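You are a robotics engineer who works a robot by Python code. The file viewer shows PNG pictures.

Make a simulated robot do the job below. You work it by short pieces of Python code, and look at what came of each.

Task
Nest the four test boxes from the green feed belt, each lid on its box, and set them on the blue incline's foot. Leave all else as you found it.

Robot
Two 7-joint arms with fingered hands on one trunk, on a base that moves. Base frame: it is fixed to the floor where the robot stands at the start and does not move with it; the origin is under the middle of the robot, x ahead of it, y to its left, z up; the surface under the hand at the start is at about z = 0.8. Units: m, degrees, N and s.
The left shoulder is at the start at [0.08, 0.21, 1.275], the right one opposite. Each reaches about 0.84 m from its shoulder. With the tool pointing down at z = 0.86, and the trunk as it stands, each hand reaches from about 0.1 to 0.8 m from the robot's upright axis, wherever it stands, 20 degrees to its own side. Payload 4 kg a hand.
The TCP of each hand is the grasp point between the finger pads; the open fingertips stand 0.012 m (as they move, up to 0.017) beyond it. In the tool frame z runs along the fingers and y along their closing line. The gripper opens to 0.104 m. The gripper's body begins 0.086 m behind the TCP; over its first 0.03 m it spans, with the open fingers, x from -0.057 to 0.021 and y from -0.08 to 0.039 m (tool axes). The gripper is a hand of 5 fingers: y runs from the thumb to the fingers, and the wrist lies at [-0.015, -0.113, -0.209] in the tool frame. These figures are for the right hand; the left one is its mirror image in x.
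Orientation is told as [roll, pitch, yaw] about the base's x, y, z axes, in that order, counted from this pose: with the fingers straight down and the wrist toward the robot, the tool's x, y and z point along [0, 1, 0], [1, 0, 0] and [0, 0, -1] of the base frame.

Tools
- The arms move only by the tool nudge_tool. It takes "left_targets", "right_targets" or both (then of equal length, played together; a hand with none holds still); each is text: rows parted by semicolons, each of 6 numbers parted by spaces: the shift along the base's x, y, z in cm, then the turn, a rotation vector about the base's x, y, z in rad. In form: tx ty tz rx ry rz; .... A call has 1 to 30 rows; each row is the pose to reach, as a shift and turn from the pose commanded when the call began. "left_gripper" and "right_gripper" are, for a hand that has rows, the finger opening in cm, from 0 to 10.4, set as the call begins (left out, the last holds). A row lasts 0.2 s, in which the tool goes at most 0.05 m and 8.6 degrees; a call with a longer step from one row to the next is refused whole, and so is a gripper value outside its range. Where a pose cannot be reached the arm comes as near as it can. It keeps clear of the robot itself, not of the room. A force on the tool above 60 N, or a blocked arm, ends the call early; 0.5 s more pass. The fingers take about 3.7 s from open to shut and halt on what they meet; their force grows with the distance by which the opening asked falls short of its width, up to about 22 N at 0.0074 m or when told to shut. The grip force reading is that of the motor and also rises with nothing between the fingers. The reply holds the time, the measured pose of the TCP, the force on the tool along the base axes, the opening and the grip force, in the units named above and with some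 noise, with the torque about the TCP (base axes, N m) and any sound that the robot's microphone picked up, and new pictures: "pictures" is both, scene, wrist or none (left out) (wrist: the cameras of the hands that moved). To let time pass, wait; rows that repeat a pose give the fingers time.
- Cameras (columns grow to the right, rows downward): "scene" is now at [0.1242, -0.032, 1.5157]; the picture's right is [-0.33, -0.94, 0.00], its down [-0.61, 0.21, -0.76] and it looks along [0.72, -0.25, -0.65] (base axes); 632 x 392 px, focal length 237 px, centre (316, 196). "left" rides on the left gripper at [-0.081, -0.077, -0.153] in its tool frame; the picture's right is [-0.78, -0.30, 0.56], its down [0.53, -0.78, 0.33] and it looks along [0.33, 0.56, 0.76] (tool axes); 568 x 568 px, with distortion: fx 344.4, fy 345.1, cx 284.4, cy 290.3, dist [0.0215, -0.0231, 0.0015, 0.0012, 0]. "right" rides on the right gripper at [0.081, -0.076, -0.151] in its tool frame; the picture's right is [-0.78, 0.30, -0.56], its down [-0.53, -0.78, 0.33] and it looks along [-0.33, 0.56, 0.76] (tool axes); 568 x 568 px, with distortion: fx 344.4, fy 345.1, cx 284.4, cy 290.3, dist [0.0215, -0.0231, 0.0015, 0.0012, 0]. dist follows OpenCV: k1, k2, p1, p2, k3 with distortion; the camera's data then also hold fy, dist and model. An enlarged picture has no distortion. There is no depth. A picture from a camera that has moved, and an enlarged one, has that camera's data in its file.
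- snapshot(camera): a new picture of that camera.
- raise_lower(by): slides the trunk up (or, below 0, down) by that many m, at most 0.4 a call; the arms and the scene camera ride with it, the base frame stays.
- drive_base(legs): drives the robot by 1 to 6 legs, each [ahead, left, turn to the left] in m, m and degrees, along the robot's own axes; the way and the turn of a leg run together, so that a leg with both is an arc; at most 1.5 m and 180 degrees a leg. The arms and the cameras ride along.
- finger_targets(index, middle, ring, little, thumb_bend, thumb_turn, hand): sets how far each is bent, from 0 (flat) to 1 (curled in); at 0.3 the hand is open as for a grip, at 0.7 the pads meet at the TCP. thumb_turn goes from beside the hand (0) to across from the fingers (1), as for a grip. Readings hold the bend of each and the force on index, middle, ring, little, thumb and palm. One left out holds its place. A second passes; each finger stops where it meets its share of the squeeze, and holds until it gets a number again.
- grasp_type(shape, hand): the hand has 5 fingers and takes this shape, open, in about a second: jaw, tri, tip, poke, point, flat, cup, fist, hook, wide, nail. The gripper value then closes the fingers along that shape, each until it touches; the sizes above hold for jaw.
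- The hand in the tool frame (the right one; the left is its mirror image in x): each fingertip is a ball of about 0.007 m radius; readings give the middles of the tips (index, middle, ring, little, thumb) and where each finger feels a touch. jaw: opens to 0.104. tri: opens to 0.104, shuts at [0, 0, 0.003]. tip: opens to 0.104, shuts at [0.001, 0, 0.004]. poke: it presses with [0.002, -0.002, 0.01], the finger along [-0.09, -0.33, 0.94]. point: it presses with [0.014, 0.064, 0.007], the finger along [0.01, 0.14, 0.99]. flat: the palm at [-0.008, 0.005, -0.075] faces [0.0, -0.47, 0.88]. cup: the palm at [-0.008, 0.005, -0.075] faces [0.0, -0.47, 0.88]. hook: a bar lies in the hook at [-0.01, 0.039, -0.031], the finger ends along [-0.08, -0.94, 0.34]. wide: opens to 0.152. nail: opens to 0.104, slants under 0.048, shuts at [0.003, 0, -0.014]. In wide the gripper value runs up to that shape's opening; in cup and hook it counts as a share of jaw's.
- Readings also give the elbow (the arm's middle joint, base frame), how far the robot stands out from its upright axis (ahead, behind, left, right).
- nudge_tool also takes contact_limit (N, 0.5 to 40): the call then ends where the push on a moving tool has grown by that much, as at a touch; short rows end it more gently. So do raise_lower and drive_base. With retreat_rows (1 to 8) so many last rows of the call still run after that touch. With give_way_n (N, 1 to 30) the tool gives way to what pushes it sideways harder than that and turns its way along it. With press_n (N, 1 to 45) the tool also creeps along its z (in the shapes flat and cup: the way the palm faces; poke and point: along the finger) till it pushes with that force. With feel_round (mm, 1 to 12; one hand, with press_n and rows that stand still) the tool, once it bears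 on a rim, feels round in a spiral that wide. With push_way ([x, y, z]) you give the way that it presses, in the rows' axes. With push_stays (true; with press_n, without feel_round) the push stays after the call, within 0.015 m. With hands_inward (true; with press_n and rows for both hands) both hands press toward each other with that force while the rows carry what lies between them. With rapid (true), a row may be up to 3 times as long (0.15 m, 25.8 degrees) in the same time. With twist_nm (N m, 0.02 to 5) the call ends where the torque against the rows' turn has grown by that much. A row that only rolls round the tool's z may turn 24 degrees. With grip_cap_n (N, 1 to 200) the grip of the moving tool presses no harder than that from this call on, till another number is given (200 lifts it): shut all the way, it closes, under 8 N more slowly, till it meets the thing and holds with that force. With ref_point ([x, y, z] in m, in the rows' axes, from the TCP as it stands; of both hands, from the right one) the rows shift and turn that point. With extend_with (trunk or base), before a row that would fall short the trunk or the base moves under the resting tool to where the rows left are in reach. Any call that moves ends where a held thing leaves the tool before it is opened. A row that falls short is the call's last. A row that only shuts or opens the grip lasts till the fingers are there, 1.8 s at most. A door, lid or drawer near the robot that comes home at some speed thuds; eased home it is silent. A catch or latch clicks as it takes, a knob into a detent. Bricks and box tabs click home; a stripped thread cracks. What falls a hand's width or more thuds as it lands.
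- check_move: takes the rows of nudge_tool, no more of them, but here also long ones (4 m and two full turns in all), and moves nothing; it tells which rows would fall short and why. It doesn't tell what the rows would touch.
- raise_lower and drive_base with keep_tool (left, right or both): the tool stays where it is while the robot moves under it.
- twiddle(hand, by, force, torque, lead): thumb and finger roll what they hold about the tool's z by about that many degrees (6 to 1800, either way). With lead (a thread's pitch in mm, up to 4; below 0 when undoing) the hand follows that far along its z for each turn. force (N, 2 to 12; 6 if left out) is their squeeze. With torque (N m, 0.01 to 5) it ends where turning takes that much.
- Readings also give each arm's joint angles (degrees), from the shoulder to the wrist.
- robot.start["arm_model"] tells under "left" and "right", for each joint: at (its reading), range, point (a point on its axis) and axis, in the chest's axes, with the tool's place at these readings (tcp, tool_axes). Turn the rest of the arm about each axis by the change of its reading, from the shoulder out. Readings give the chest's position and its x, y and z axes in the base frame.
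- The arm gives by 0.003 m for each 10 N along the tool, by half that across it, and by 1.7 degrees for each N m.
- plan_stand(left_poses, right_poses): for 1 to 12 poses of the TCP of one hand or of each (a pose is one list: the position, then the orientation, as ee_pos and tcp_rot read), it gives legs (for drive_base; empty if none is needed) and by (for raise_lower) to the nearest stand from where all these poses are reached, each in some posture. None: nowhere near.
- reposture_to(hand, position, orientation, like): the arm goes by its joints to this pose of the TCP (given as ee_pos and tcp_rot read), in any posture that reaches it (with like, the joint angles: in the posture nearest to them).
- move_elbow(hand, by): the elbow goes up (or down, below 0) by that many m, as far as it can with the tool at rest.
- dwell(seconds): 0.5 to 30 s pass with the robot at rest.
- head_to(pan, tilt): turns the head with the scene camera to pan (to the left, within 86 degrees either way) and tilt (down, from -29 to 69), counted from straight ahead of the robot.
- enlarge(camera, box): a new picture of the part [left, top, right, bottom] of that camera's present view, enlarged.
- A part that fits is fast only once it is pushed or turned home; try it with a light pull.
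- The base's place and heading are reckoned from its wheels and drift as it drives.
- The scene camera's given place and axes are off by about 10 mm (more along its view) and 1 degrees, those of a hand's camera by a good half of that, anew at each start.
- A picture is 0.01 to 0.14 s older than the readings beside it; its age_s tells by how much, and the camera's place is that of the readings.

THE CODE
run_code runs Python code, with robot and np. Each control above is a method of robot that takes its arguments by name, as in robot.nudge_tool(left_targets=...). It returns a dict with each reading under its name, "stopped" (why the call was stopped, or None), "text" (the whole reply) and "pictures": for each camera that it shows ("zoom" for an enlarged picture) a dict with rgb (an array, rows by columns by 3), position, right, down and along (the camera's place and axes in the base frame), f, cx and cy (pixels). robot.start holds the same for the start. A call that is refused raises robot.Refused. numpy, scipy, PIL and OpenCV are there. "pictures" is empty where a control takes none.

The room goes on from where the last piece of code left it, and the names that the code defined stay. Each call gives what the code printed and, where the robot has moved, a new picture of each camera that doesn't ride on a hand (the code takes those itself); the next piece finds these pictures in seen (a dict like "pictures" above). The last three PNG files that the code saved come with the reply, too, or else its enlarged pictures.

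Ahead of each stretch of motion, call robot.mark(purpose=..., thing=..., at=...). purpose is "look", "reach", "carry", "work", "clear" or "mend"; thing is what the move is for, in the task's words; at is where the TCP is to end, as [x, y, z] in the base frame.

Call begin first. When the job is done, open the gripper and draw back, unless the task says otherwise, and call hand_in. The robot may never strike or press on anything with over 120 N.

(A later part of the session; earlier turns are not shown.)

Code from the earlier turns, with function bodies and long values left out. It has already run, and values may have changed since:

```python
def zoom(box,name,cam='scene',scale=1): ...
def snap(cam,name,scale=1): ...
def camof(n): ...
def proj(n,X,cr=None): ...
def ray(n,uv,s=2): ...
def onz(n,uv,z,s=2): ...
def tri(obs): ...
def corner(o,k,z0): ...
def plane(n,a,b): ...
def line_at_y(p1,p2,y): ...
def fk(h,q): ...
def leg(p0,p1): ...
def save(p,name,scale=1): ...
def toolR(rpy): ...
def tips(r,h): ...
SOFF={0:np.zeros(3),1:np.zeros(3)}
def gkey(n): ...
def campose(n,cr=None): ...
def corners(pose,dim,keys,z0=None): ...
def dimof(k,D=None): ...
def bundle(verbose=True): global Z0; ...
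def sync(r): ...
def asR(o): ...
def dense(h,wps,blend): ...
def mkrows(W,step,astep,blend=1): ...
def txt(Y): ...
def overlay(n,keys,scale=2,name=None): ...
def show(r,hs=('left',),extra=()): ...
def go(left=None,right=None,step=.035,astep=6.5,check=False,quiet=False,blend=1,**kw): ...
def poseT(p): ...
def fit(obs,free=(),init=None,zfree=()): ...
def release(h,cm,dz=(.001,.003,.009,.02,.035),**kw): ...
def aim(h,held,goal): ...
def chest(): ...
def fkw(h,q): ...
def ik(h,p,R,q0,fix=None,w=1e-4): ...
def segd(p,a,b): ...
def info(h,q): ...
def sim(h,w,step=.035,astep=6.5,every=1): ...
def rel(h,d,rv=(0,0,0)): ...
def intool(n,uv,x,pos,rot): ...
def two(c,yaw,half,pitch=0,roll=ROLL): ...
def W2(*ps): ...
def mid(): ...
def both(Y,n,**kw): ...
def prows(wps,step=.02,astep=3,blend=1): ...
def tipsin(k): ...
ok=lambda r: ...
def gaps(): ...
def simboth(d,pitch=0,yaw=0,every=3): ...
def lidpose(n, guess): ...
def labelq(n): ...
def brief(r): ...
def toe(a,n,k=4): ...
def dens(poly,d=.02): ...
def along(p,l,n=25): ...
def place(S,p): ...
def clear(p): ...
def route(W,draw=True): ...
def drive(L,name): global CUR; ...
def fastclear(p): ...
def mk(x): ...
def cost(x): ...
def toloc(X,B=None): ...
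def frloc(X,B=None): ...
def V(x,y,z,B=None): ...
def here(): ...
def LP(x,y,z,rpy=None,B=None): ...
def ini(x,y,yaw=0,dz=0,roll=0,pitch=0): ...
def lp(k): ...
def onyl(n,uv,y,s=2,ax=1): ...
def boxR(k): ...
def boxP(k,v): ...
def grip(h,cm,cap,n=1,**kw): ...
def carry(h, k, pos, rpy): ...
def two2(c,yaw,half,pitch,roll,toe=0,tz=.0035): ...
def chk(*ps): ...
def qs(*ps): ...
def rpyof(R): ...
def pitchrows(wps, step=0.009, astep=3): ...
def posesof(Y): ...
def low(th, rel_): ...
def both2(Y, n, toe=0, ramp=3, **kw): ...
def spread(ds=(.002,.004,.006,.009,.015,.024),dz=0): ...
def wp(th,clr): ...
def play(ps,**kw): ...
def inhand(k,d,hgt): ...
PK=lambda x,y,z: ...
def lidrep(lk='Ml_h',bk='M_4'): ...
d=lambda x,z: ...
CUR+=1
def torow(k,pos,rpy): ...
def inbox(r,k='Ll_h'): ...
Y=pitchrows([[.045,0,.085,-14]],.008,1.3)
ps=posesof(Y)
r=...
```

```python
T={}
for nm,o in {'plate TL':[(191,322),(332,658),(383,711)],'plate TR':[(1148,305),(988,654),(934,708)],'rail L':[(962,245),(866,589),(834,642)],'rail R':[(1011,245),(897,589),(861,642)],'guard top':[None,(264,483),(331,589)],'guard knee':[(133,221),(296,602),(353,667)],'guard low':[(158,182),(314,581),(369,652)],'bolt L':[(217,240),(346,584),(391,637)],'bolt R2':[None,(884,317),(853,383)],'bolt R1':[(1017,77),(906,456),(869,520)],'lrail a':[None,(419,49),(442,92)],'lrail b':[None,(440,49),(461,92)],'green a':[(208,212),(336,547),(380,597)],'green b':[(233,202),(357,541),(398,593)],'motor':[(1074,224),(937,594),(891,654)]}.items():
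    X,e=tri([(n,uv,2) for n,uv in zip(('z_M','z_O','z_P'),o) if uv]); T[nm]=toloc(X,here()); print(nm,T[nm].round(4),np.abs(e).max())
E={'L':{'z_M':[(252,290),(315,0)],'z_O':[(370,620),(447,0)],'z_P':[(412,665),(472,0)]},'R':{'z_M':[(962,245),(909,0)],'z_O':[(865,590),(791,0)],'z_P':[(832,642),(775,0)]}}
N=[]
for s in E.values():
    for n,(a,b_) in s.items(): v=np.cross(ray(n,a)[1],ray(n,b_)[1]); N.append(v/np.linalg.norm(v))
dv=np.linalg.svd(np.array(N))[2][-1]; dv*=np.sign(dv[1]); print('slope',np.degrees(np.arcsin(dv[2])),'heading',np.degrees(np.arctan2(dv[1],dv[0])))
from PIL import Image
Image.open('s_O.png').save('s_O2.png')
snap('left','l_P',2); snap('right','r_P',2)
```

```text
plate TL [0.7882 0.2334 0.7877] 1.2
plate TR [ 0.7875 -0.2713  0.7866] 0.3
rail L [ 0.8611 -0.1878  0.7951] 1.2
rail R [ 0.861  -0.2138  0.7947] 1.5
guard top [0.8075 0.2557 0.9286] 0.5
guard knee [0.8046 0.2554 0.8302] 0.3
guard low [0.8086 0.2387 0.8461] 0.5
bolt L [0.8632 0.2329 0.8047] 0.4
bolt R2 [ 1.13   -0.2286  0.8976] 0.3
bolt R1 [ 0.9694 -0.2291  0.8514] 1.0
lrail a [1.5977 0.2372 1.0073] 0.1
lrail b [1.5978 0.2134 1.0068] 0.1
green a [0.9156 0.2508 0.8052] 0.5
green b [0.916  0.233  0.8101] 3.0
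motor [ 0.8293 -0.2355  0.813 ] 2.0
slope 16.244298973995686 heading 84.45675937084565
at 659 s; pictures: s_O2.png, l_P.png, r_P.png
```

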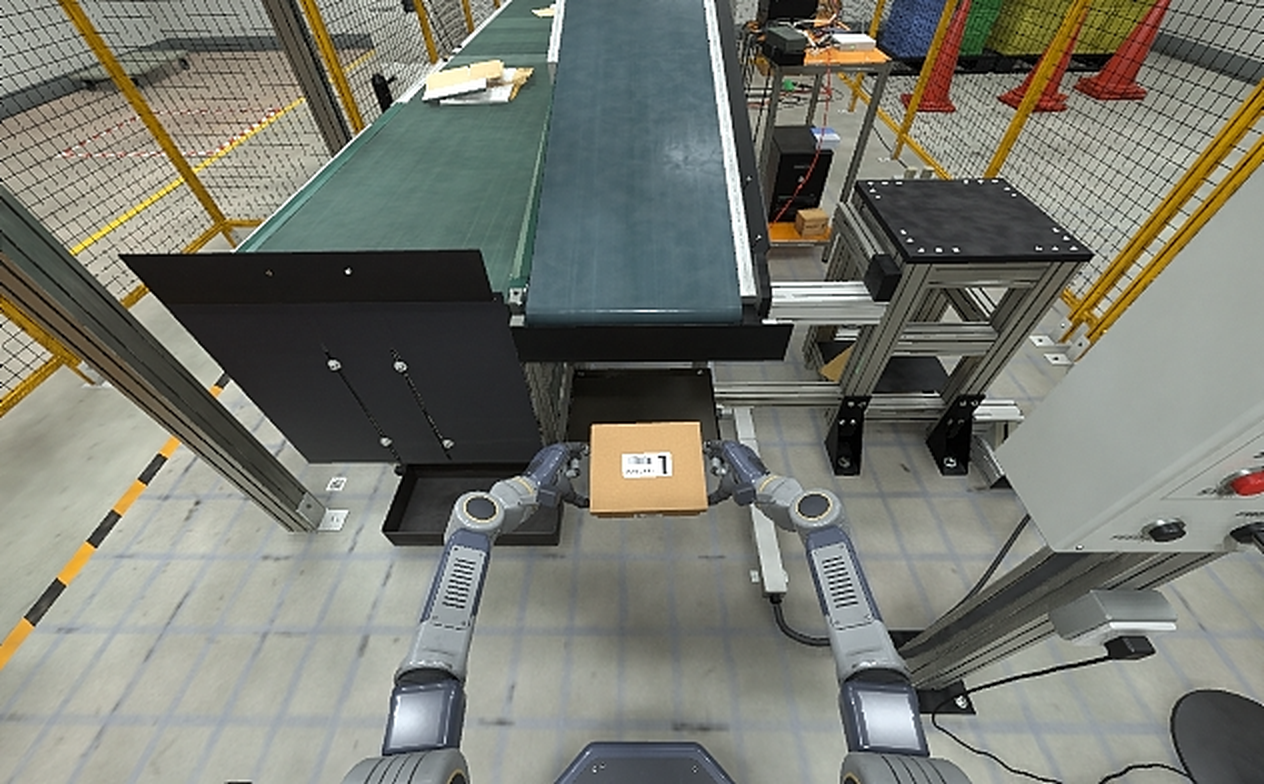

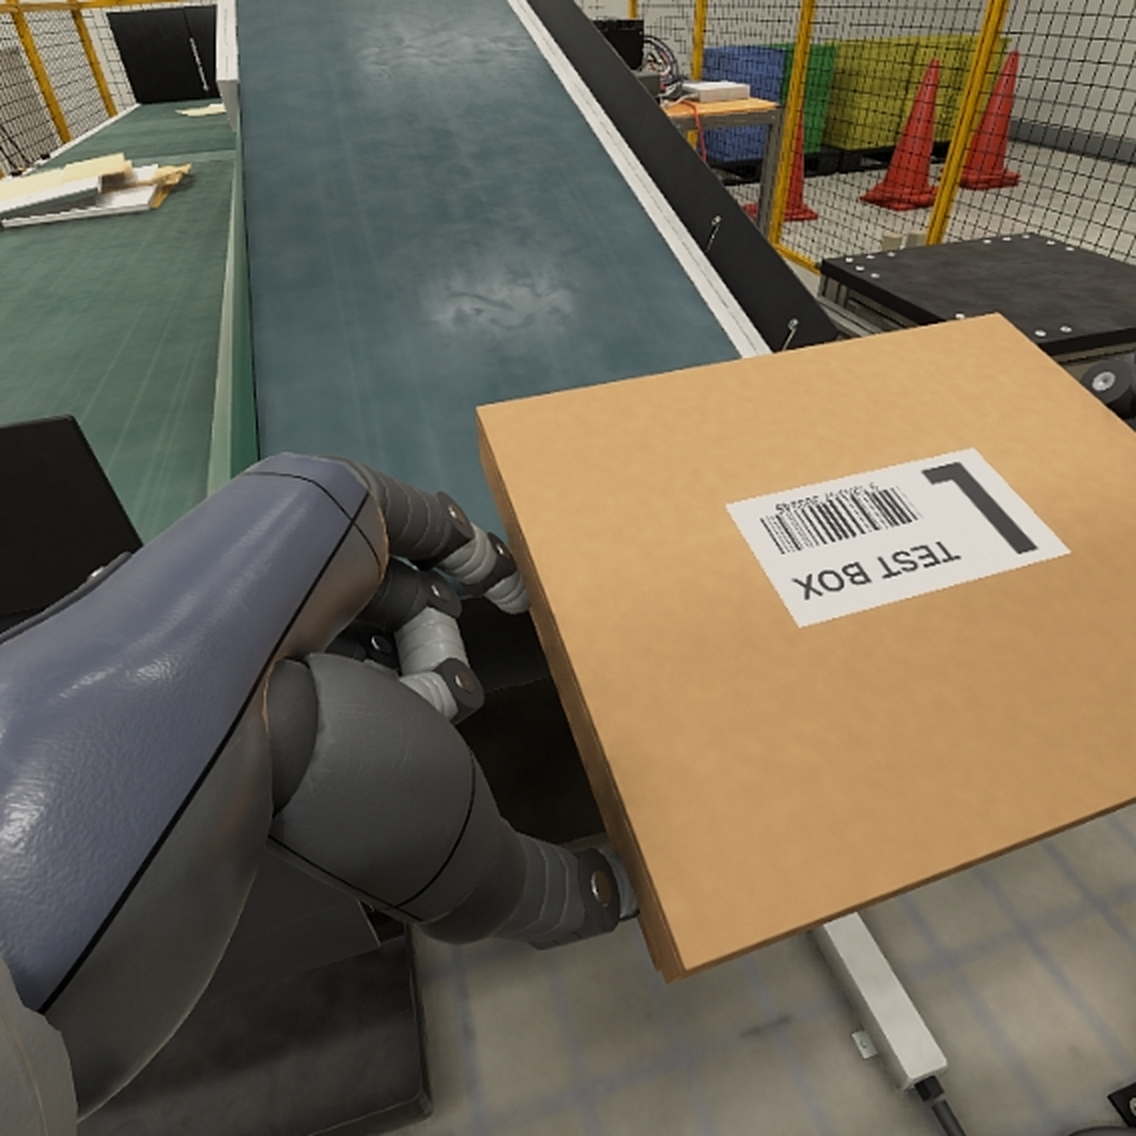

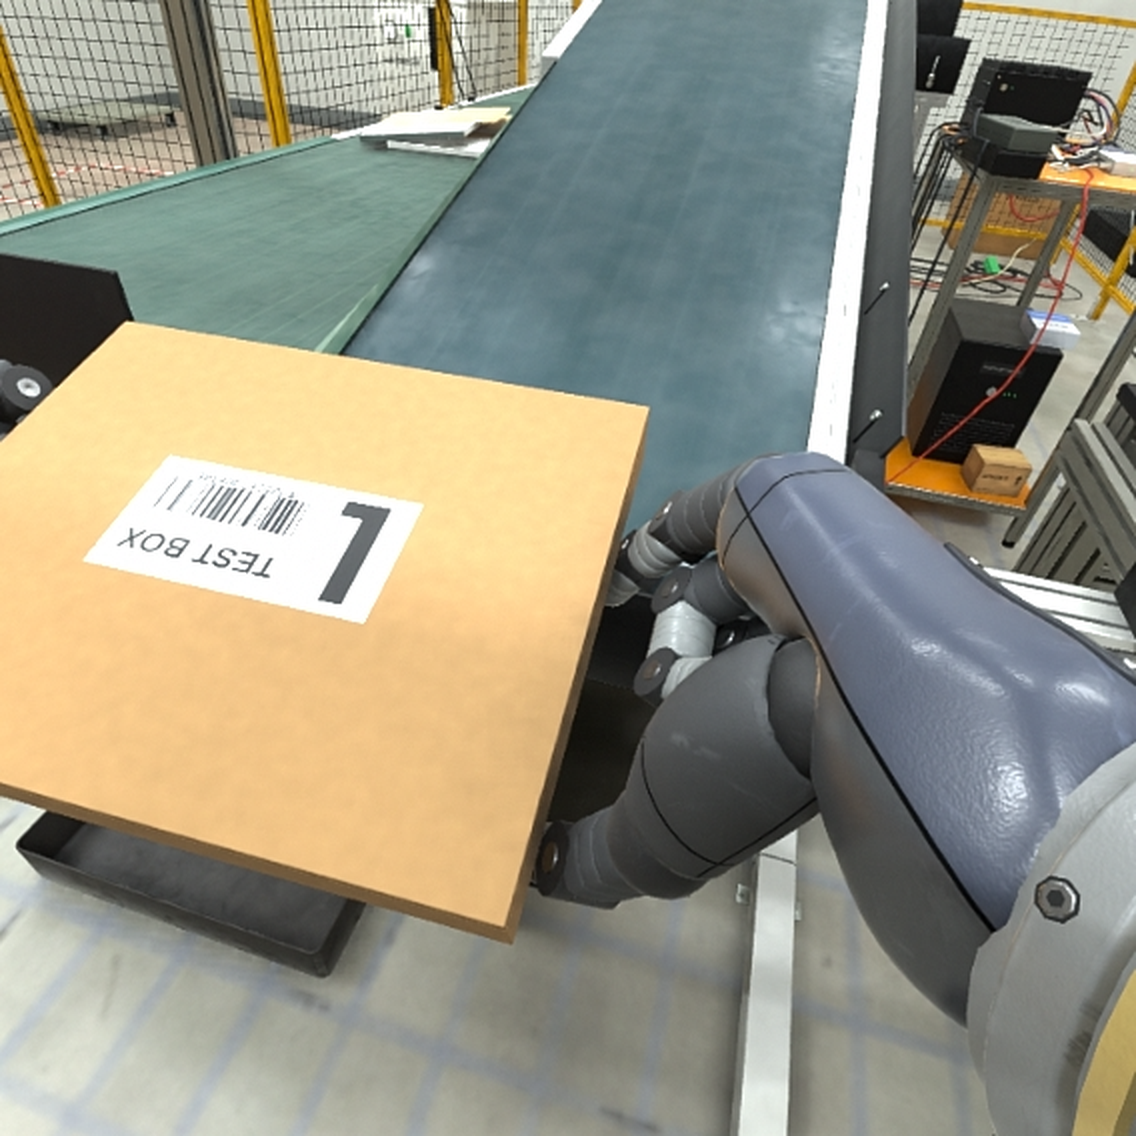

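```python
for nm,o in {'rguard':[('z_M',(1062,78)),('z_O',(934,476)),('z_P',(891,545)),('r_P',(906,436))],'cab FB':[('s_O',(995,452)),('s_P',(901,556))],'cab NB':[('s_O',(1053,552)),('s_P',(928,637))],'guard top':[('z_O',(264,483)),('z_P',(331,589)),('l_P',(73,416)),('r_P',(118,271))],'knob':[('s_O',(1163,532)),('s_P',(995,629))],'bolt R2':[('z_O',(884,317)),('l_P',(716,219)),('r_P',(885,287))]}.items():
    X,e=tri([(n,uv,2) for n,uv in o]); T[nm]=toloc(X,here()); print(nm,T[nm].round(4),np.abs(e).max())
# belt's left edge as a 3D line from the scene and the right camera
def plane(n,a,b_): o,d=ray(n,a); v=np.cross(d,ray(n,b_)[1]); v/=np.linalg.norm(v); return v,v@o
pl=[plane('z_P',(412,665),(472,0)),plane('r_P',(342,355),(537,88))]
f=V(1,0,0)
for x in(.85,.97,1.1):
    X=np.linalg.solve([pl[0][0],pl[1][0],f],[pl[0][1],pl[1][1],f@LP(x,0,0)[0]]); print('left edge',toloc(X,here()).round(4))
fit({'Ll_h':{'l_P':{'tFL':(476,406),'tFR':(999,312),'tNL':(689,971),'bNL':(667,985)},'r_P':{'tFL':(127,321),'tFR':(649,407),'tNR':(507,927),'bNR':(515,945)},'z_P':{'tFL':(513,699),'tFR':(776,690)}}},free=['Ll_h'],init={'Ll_h':ini(.58,-.01,1,.94,0,-14)})
inbox(r)
for h in('left','right'): pts=fkw(h,np.array(r[h+'_joint angles']))[0]; print(h,'elbow',toloc(pts[3],here()).round(3),'wrist',toloc(pts[5],here()).round(3))
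zoom([190,200,310,310],'z_Q','scene',2)
```

```text
rguard [ 0.9259 -0.242   0.8593] 3.8
cab FB [ 0.4753 -0.4393  0.8336] 0.8
cab NB [ 0.3466 -0.4321  0.8358] 0.4
guard top [0.8019 0.254  0.9329] 2.7
knob [ 0.3433 -0.5029  0.8873] 0.2
bolt R2 [ 1.1247 -0.2263  0.9   ] 1.5
left edge [0.85   0.211  0.7982]
left edge [0.97   0.2105 0.8331]
left edge [1.1    0.21   0.8709]
[('Ll_h', 'l_P', 1.2), ('Ll_h', 'r_P', 1.3), ('Ll_h', 'z_P', 0.7)]
Ll_h [ 1.2757 -1.2241  0.9423] rpy [ -0.1  -14.39  86.6 ] sd [0.0006 0.0006 0.0008] [0.15 0.41 0.1 ]
bottom [ 0.5912 -0.0064  0.8992]
left tcp [-0.0038  0.0952  0.0278] tips [array([0.0404, 0.0925, 0.0246]), array([-0.0494,  0.0939,  0.0263])] touch [array([0.0449, 0.0865, 0.0203]), array([-0.0549,  0.0857,  0.0222])]
right tcp [-0.008  -0.0904  0.0288] tips [array([ 0.0373, -0.0927,  0.0235]), array([-0.0494, -0.0951,  0.0202])] touch [array([ 0.041 , -0.0886,  0.0209]), array([-0.0544, -0.087 ,  0.015 ])]
left elbow [0.129 0.2   1.11 ] wrist [0.422 0.224 1.05 ]
right elbow [ 0.131 -0.215  1.11 ] wrist [ 0.425 -0.233  1.051]
at 659 s; pictures: z_Q.png
```

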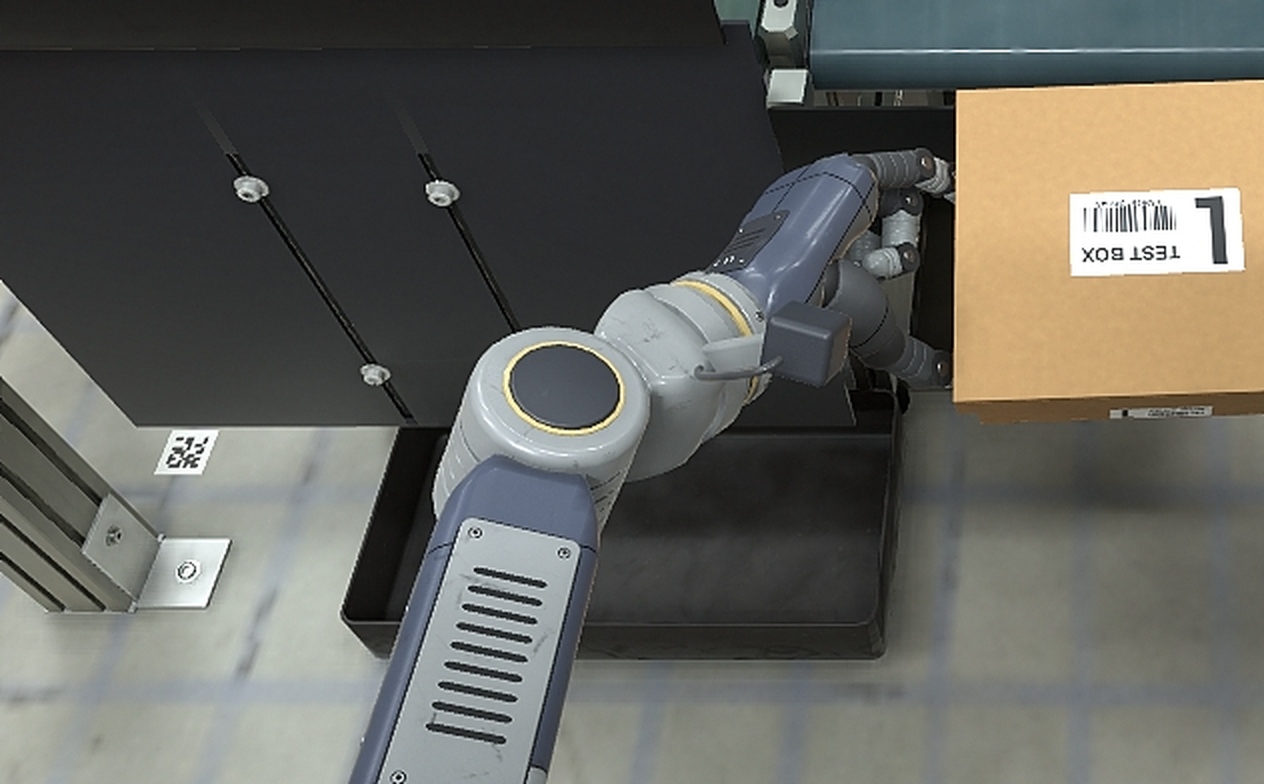

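```python
B9=here().copy(); TG=frloc([1.02,-.018,.844],B9)
robot.mark(purpose='carry',thing='the nested test boxes',at=[float(TG[0]),float(TG[1]),.872])
r=robot.drive_base(legs=[[.415,-.012,0]]); CUR+=1; SOFF[CUR]=np.zeros(3); sync(r); brief(r)
if np.linalg.norm(r['left_ft_force'])<14: r=both2(np.zeros((2,6)),20)
print(toloc([*here()[:2],0],B9))
snap('left','l_R',2); snap('right','r_R',2); zoom([200,170,440,320],'z_R','scene',2)
```

```text
t 663.0 None [1.2698, -1.3803, 85.2]
  left [-19.4, -0.4, -1.7] ff 9.7 9.9 bend [0.41, 0.4, 0.99] tips [-0.0001, 0.0443, 0.0037] [-0.0002, -0.0455, 0.0025] touch [[-0.0028, 0.0489, 0.0113], [-0.0041, -0.0509, 0.0113]]
  right [19.8, 0.3, -0.8] ff 11.7 7.9 bend [0.4, 0.41, 1.0] tips [-0.0029, 0.0453, 0.0043] [-0.0099, -0.0412, 0.0021] touch [[-0.0018, 0.0503, 0.0095], [-0.0081, -0.0458, 0.0109]]
[ 0.4241 -0.0158  0.    ]
at 663 s; pictures: scene, l_R.png, r_R.png, z_R.png
```

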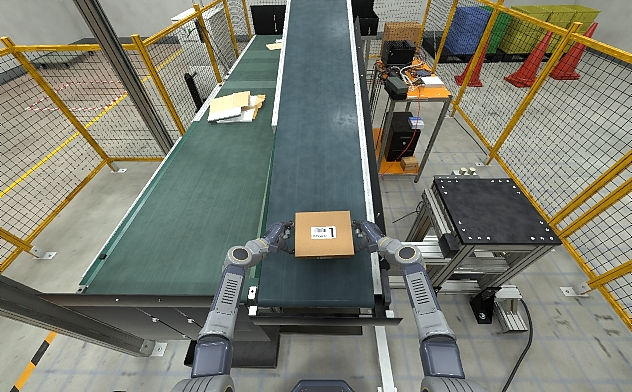

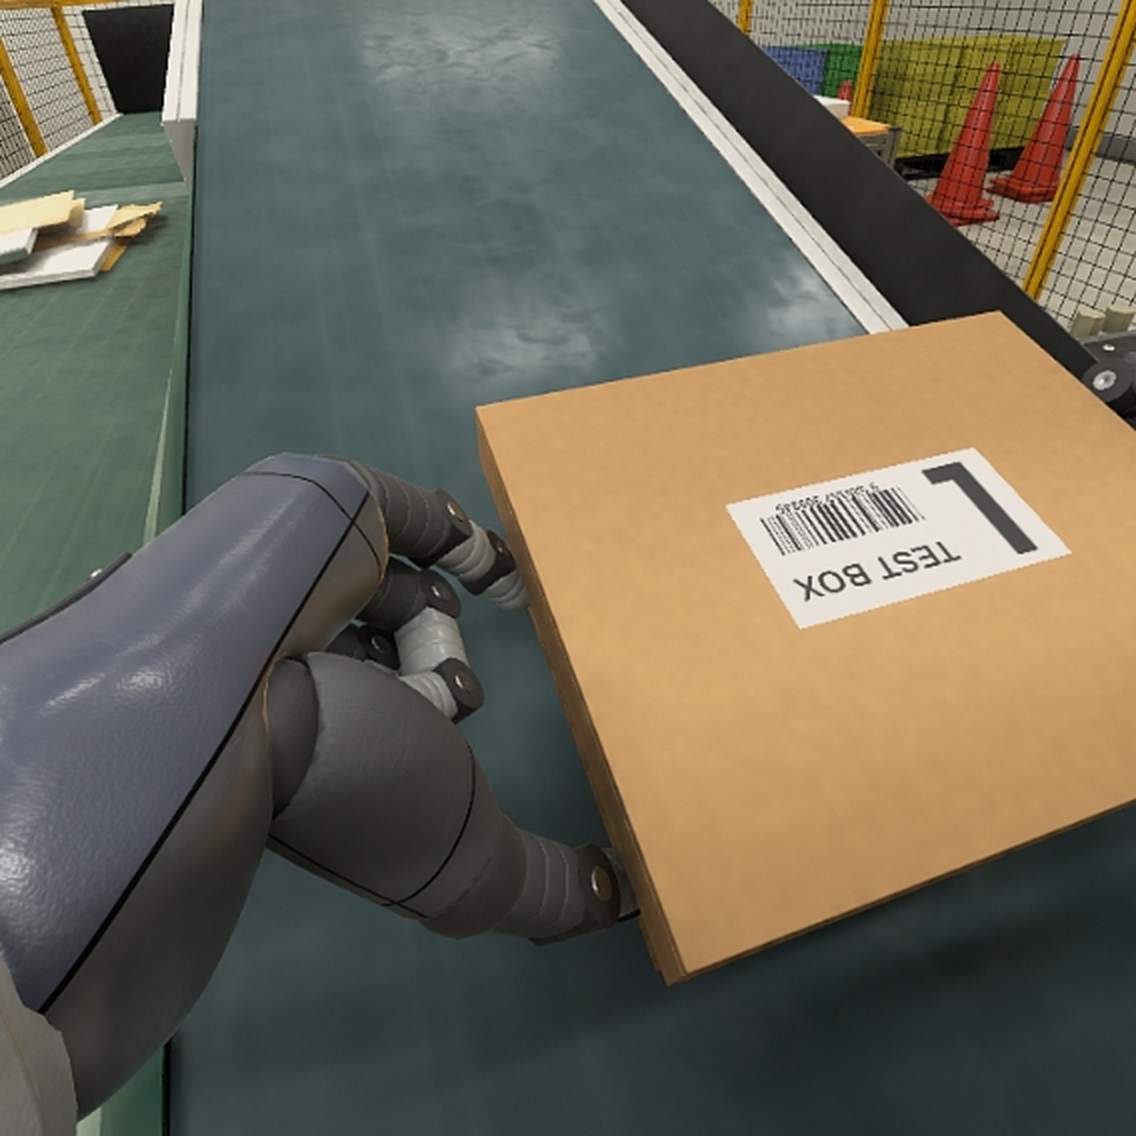

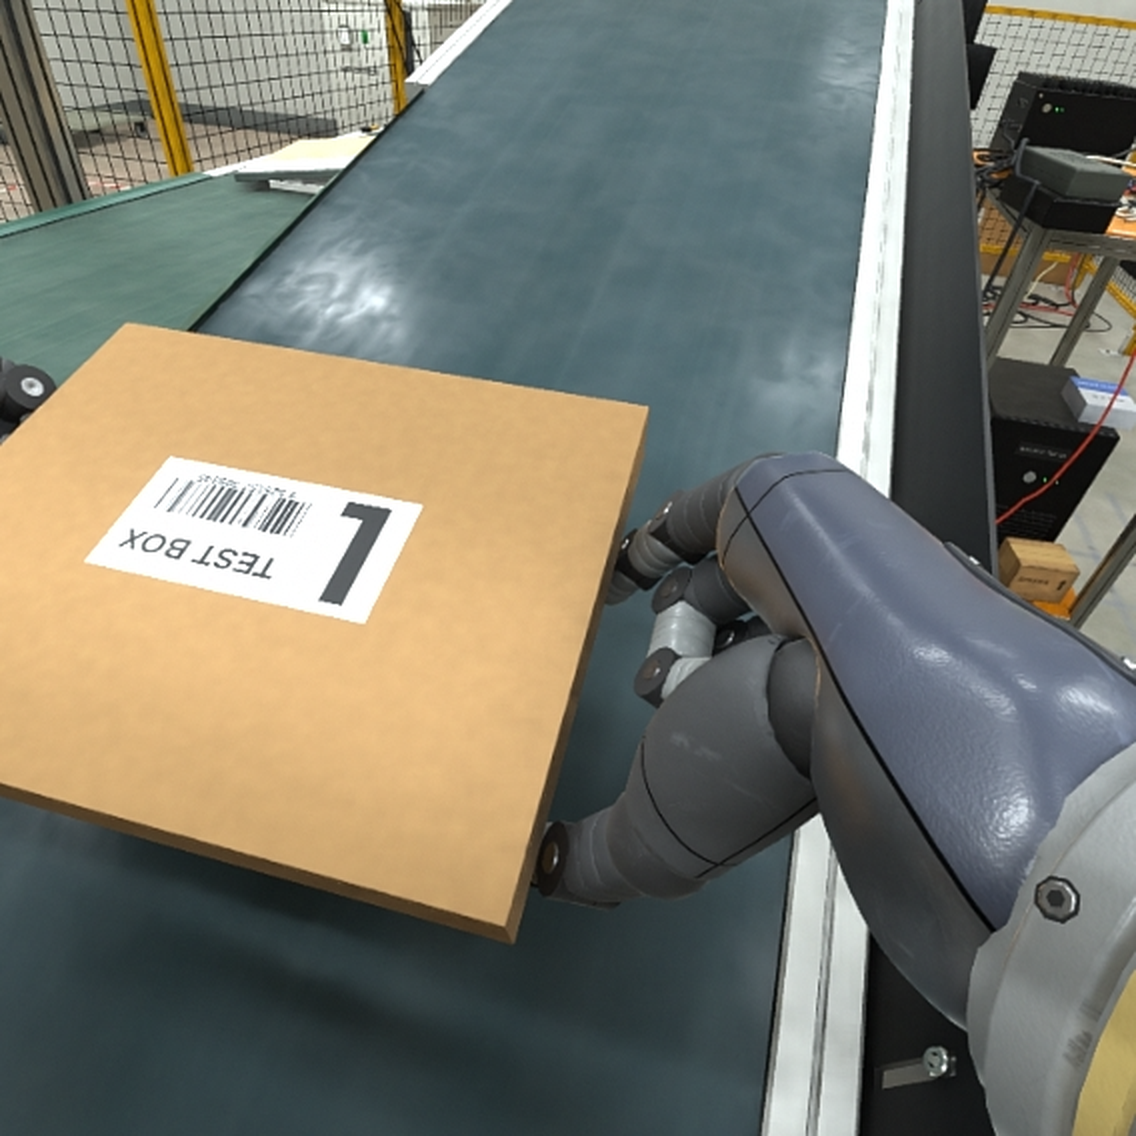

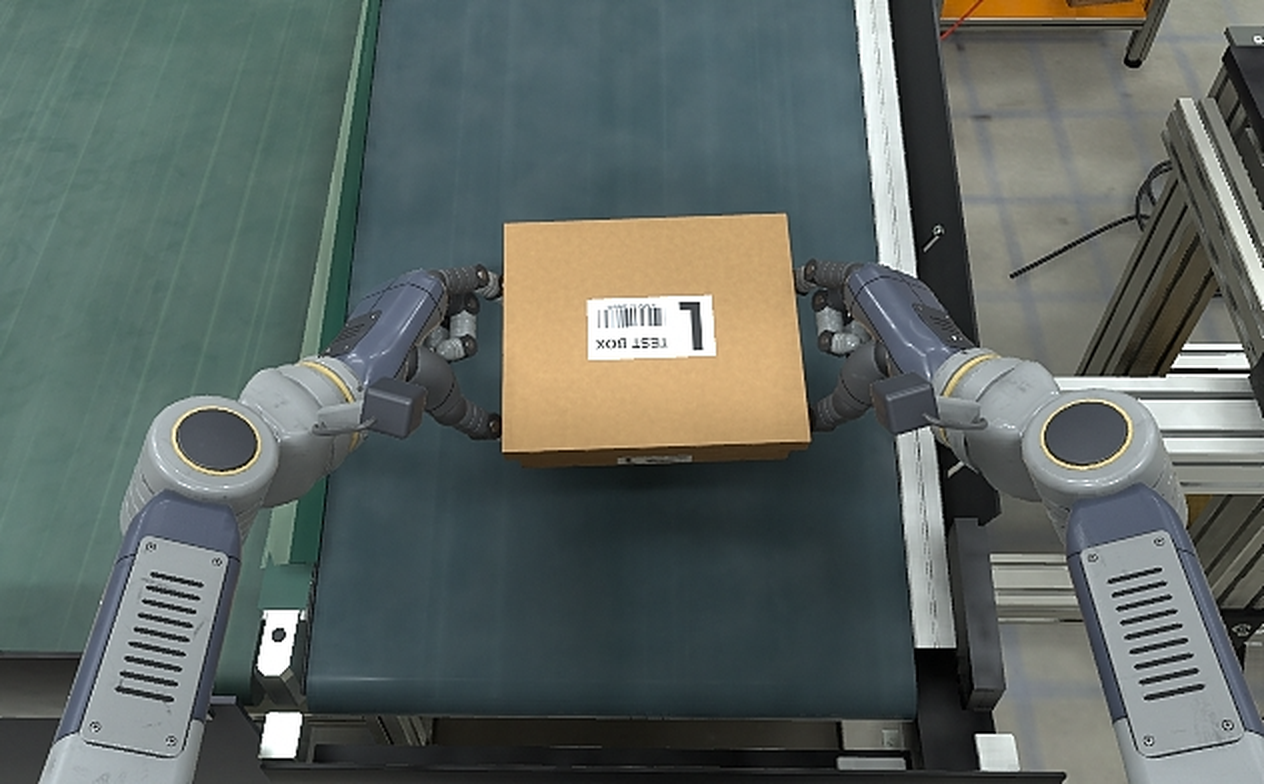

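```python
f=V(1,0,0)
for nm,pl in {'left':[plane('z_R',(307,680),(380,0)),plane('r_R',(200,333),(425,88))],'right':[plane('z_R',(914,648),(853,0)),plane('l_R',(868,334),(594,0))]}.items():
    for x in(.42,.59,.8):
        X=np.linalg.solve([pl[0][0],pl[1][0],f],[pl[0][1],pl[1][1],f@LP(x,0,0)[0]]); print(nm,toloc(X,here()).round(4))
print('guard',toloc(onz('z_R',(208,718),.931),here()),toloc(frloc([.804,.255,.931],B9),here()),'rail',toloc(onz('z_R',(915,648),.795),here()),toloc(frloc(T['rail L'],B9),here()))
fit({'Ll_h':{'l_R':{'tFL':(476,406),'tFR':(999,310),'tNL':(689,973),'bNL':(667,986)},'r_R':{'tFL':(127,322),'tFR':(649,407),'tNR':(507,927),'bNR':(515,945)},'z_R':{'tFL':(504,223),'tFR':(786,213),'tNL':(502,452),'tNR':(811,441)}}},free=['Ll_h'],init={'Ll_h':ini(.58,-.01,1,.94,0,-14)}); inbox(r)
Y=pitchrows([[0,0,-.044,-1.7]],.008); ps=posesof(pitchrows([[0,0,-.06,-1.7]],.008)); print(chk(*ps)); qs(ps[-1])
r=both2(Y,19)
snap('left','l_S',2); snap('right','r_S',2)
```

```text
left [0.42   0.2221 0.7789]
left [0.59   0.2189 0.8305]
left [0.8    0.2149 0.8943]
right [ 0.42   -0.1797  0.7904]
right [ 0.59   -0.1824  0.8391]
right [ 0.8    -0.1859  0.8993]
guard [0.3497 0.2329 0.931 ] [0.3832 0.2662 0.931 ] rail [ 0.4328 -0.1803  0.795 ] [ 0.4349 -0.1773  0.7951]
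[('Ll_h', 'l_R', 1.2), ('Ll_h', 'r_R', 1.1), ('Ll_h', 'z_R', 0.5)]
Ll_h [ 1.326  -0.8041  0.9428] rpy [ -0.16 -14.59  86.69] sd [0.0006 0.0006 0.0007] [0.15 0.38 0.09]
bottom [ 0.59   -0.0076  0.8997]
left tcp [-0.004   0.0955  0.0263] tips [array([0.0402, 0.0928, 0.0228]), array([-0.0496,  0.0942,  0.0252])] touch [array([0.0447, 0.086 , 0.0183]), array([-0.0551,  0.0857,  0.0206])]
right tcp [-0.007  -0.091   0.0297] tips [array([ 0.0382, -0.0932,  0.0243]), array([-0.0485, -0.0954,  0.0223])] touch [array([ 0.0434, -0.0895,  0.0207]), array([-0.0528, -0.0885,  0.0163])]
['every row is in reach']
left [ -9.  18.  18.  43.  79. -33. -63.] 0.0 elbow [0.15 0.2  1.12] wrist [0.42 0.22 0.98] 0.117
right [  2.  17.   4.  44.  84. -32. -63.] 0.0 elbow [ 0.15 -0.21  1.11] wrist [ 0.42 -0.23  0.99] 0.117
t 665.1 None [1.2698, -1.3803, 85.2]
  left [-19.6, 0.2, -1.1] ff 9.5 9.6 bend [0.41, 0.41, 0.99] tips [-0.0001, 0.0443, 0.0037] [-0.0002, -0.0455, 0.0025] touch [[-0.0034, 0.0485, 0.0106], [-0.0034, -0.0505, 0.0113]]
  right [18.8, -1.0, -1.3] ff 10.8 8.3 bend [0.4, 0.41, 1.0] tips [-0.0029, 0.0453, 0.0043] [-0.0099, -0.0412, 0.0021] touch [[-0.0016, 0.0491, 0.0095], [-0.0078, -0.0459, 0.0116]]
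 mid [ 0.577  -0.0047  0.881 ] [-37.9, -15.3, 86.0] [37.4, -15.6, 83.2] [-6.8, 15.8, 14.2, 49.1, 75.8, -33.2, -55.4] [4.0, 15.4, 0.1, 49.8, 79.0, -31.8, -54.0] {}
at 665 s; pictures: scene, l_S.png, r_S.png
```

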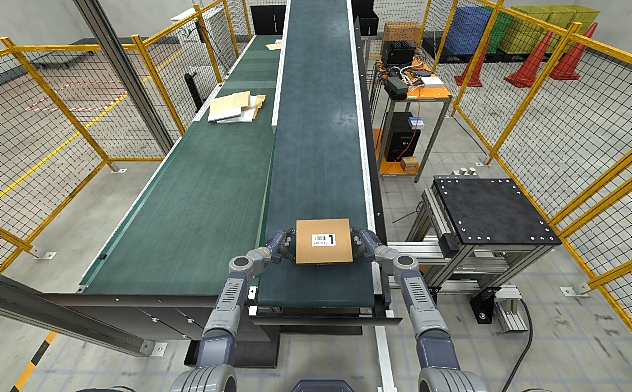

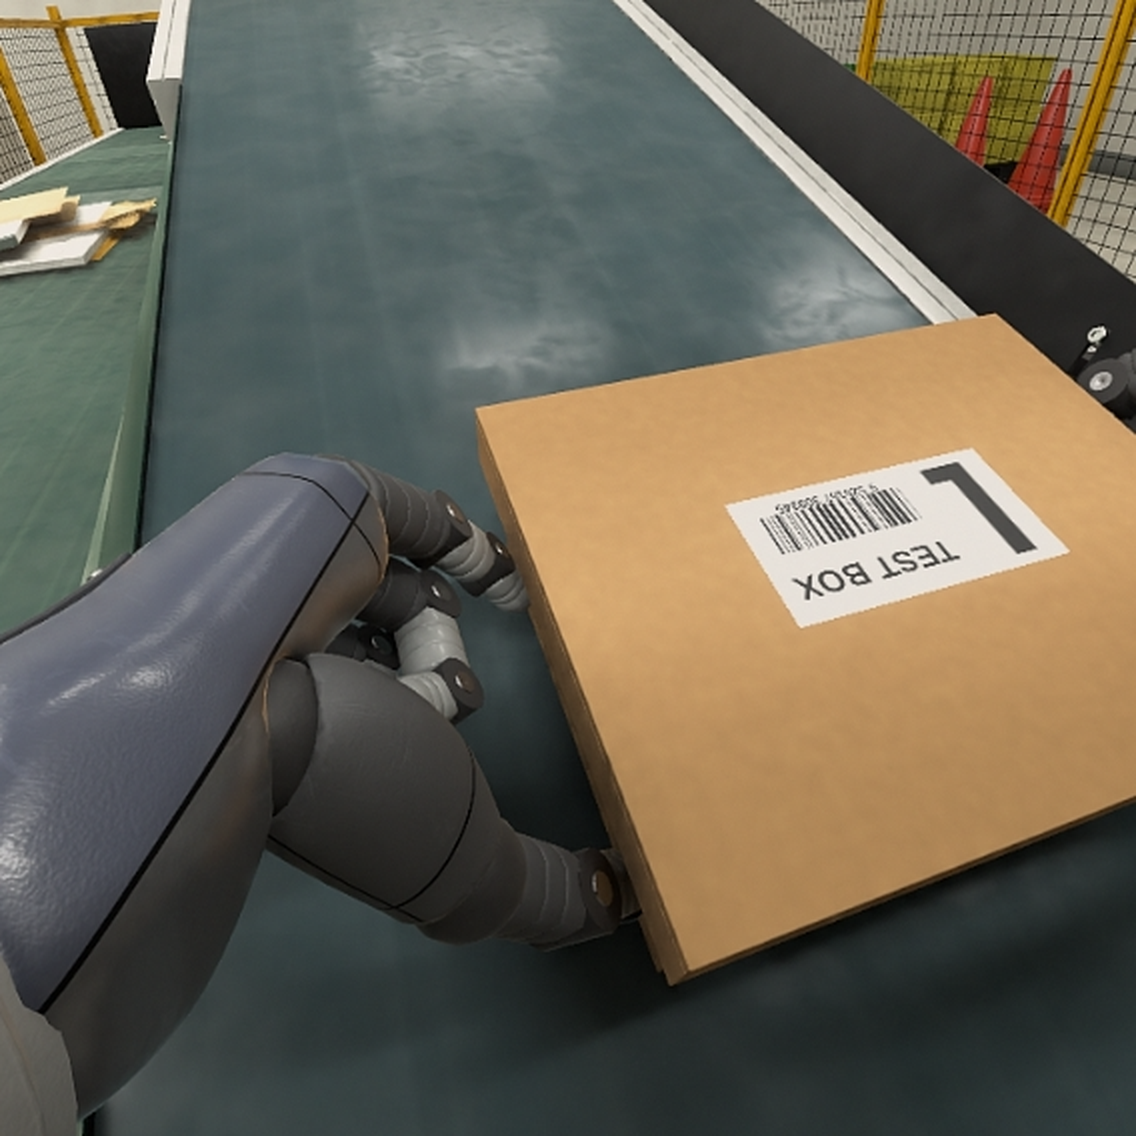

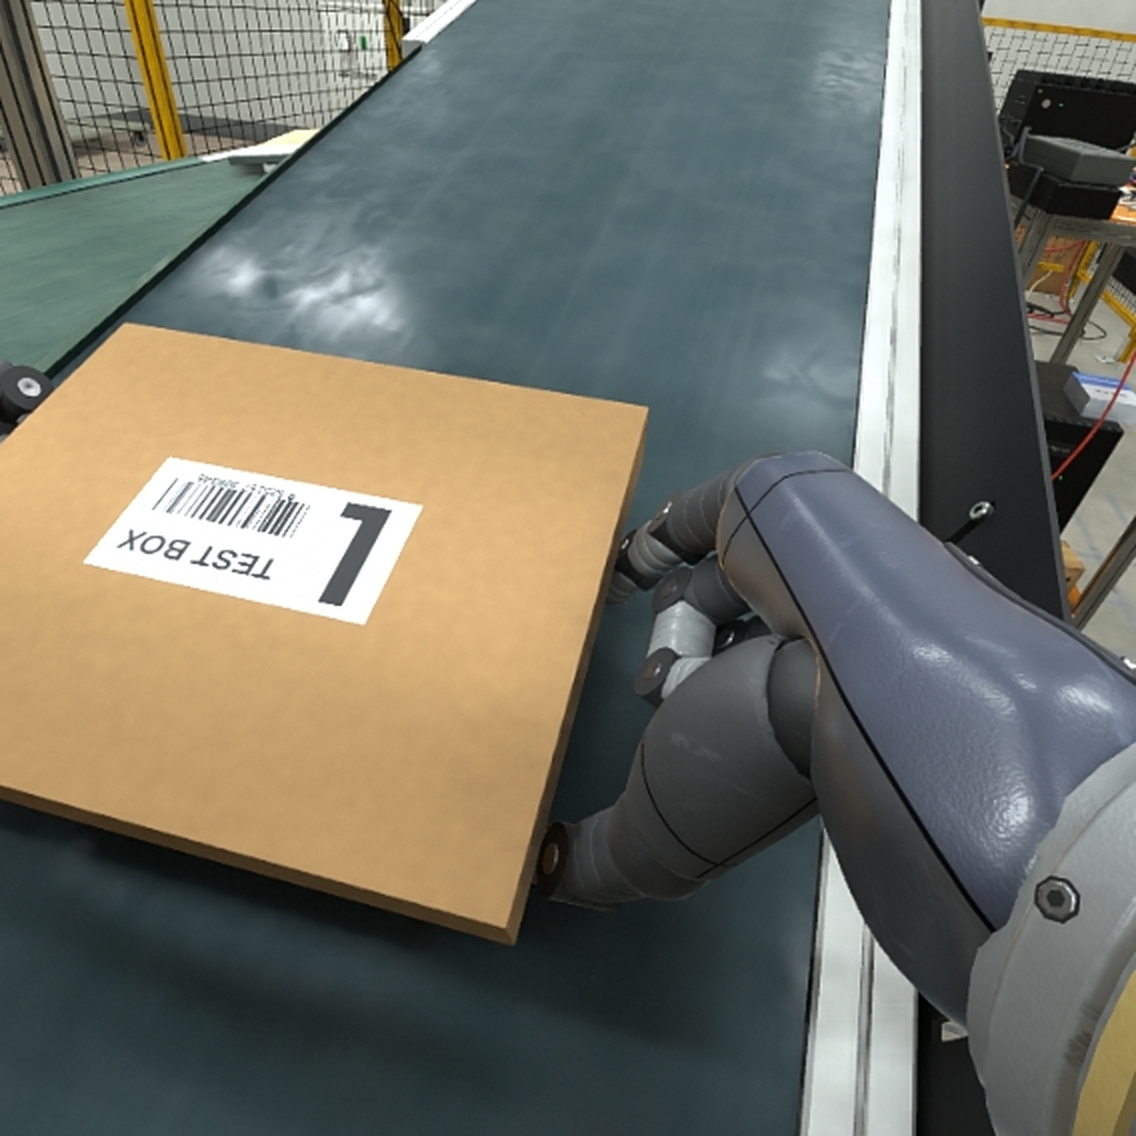

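```python
Y=np.zeros((5,6)); Y[:,2]=[-.004,-.009,-.013,-.0155,-.017]
r=both2(Y,18)
fz=lambda r:r['left_ft_force'][2]+r['right_ft_force'][2]
for i in range(4):
    if fz(r)>-1 or r['stopped']: break
    Y=np.zeros((2,6)); Y[:,2]=[-.0013,-.0025]; r=both2(Y,18)
print(fz(r),r['left_wrist_torque'],r['right_wrist_torque'])
snap('left','l_T',2); snap('right','r_T',2); zoom([200,170,440,320],'z_T','scene',2)
```

```text
t 666.6 None [1.2698, -1.3803, 85.2]
  left [-19.4, 1.5, -1.6] ff 9.2 9.3 bend [0.41, 0.4, 0.99] tips [-0.0001, 0.0443, 0.0037] [-0.0013, -0.0463, 0.0031] touch [[-0.0029, 0.049, 0.0112], [-0.0042, -0.051, 0.0111]]
  right [17.8, -1.5, 1.8] ff 9.7 8.3 bend [0.4, 0.41, 1.0] tips [-0.0029, 0.0453, 0.0043] [-0.01, -0.0414, 0.0025] touch [[-0.0008, 0.0492, 0.0105], [-0.0081, -0.0474, 0.0097]]
 mid [ 0.5765 -0.0044  0.8645] [-38.0, -15.3, 86.1] [37.5, -15.8, 83.4] [-6.6, 17.6, 15.4, 43.5, 80.5, -33.2, -62.4] [3.3, 16.9, 1.5, 44.4, 84.9, -31.8, -61.6] {}
0.19999999999999996 [-0.1, 0.18, 0.0] [-0.05, -0.12, -0.17]
at 667 s; pictures: scene, l_T.png, r_T.png, z_T.png
```

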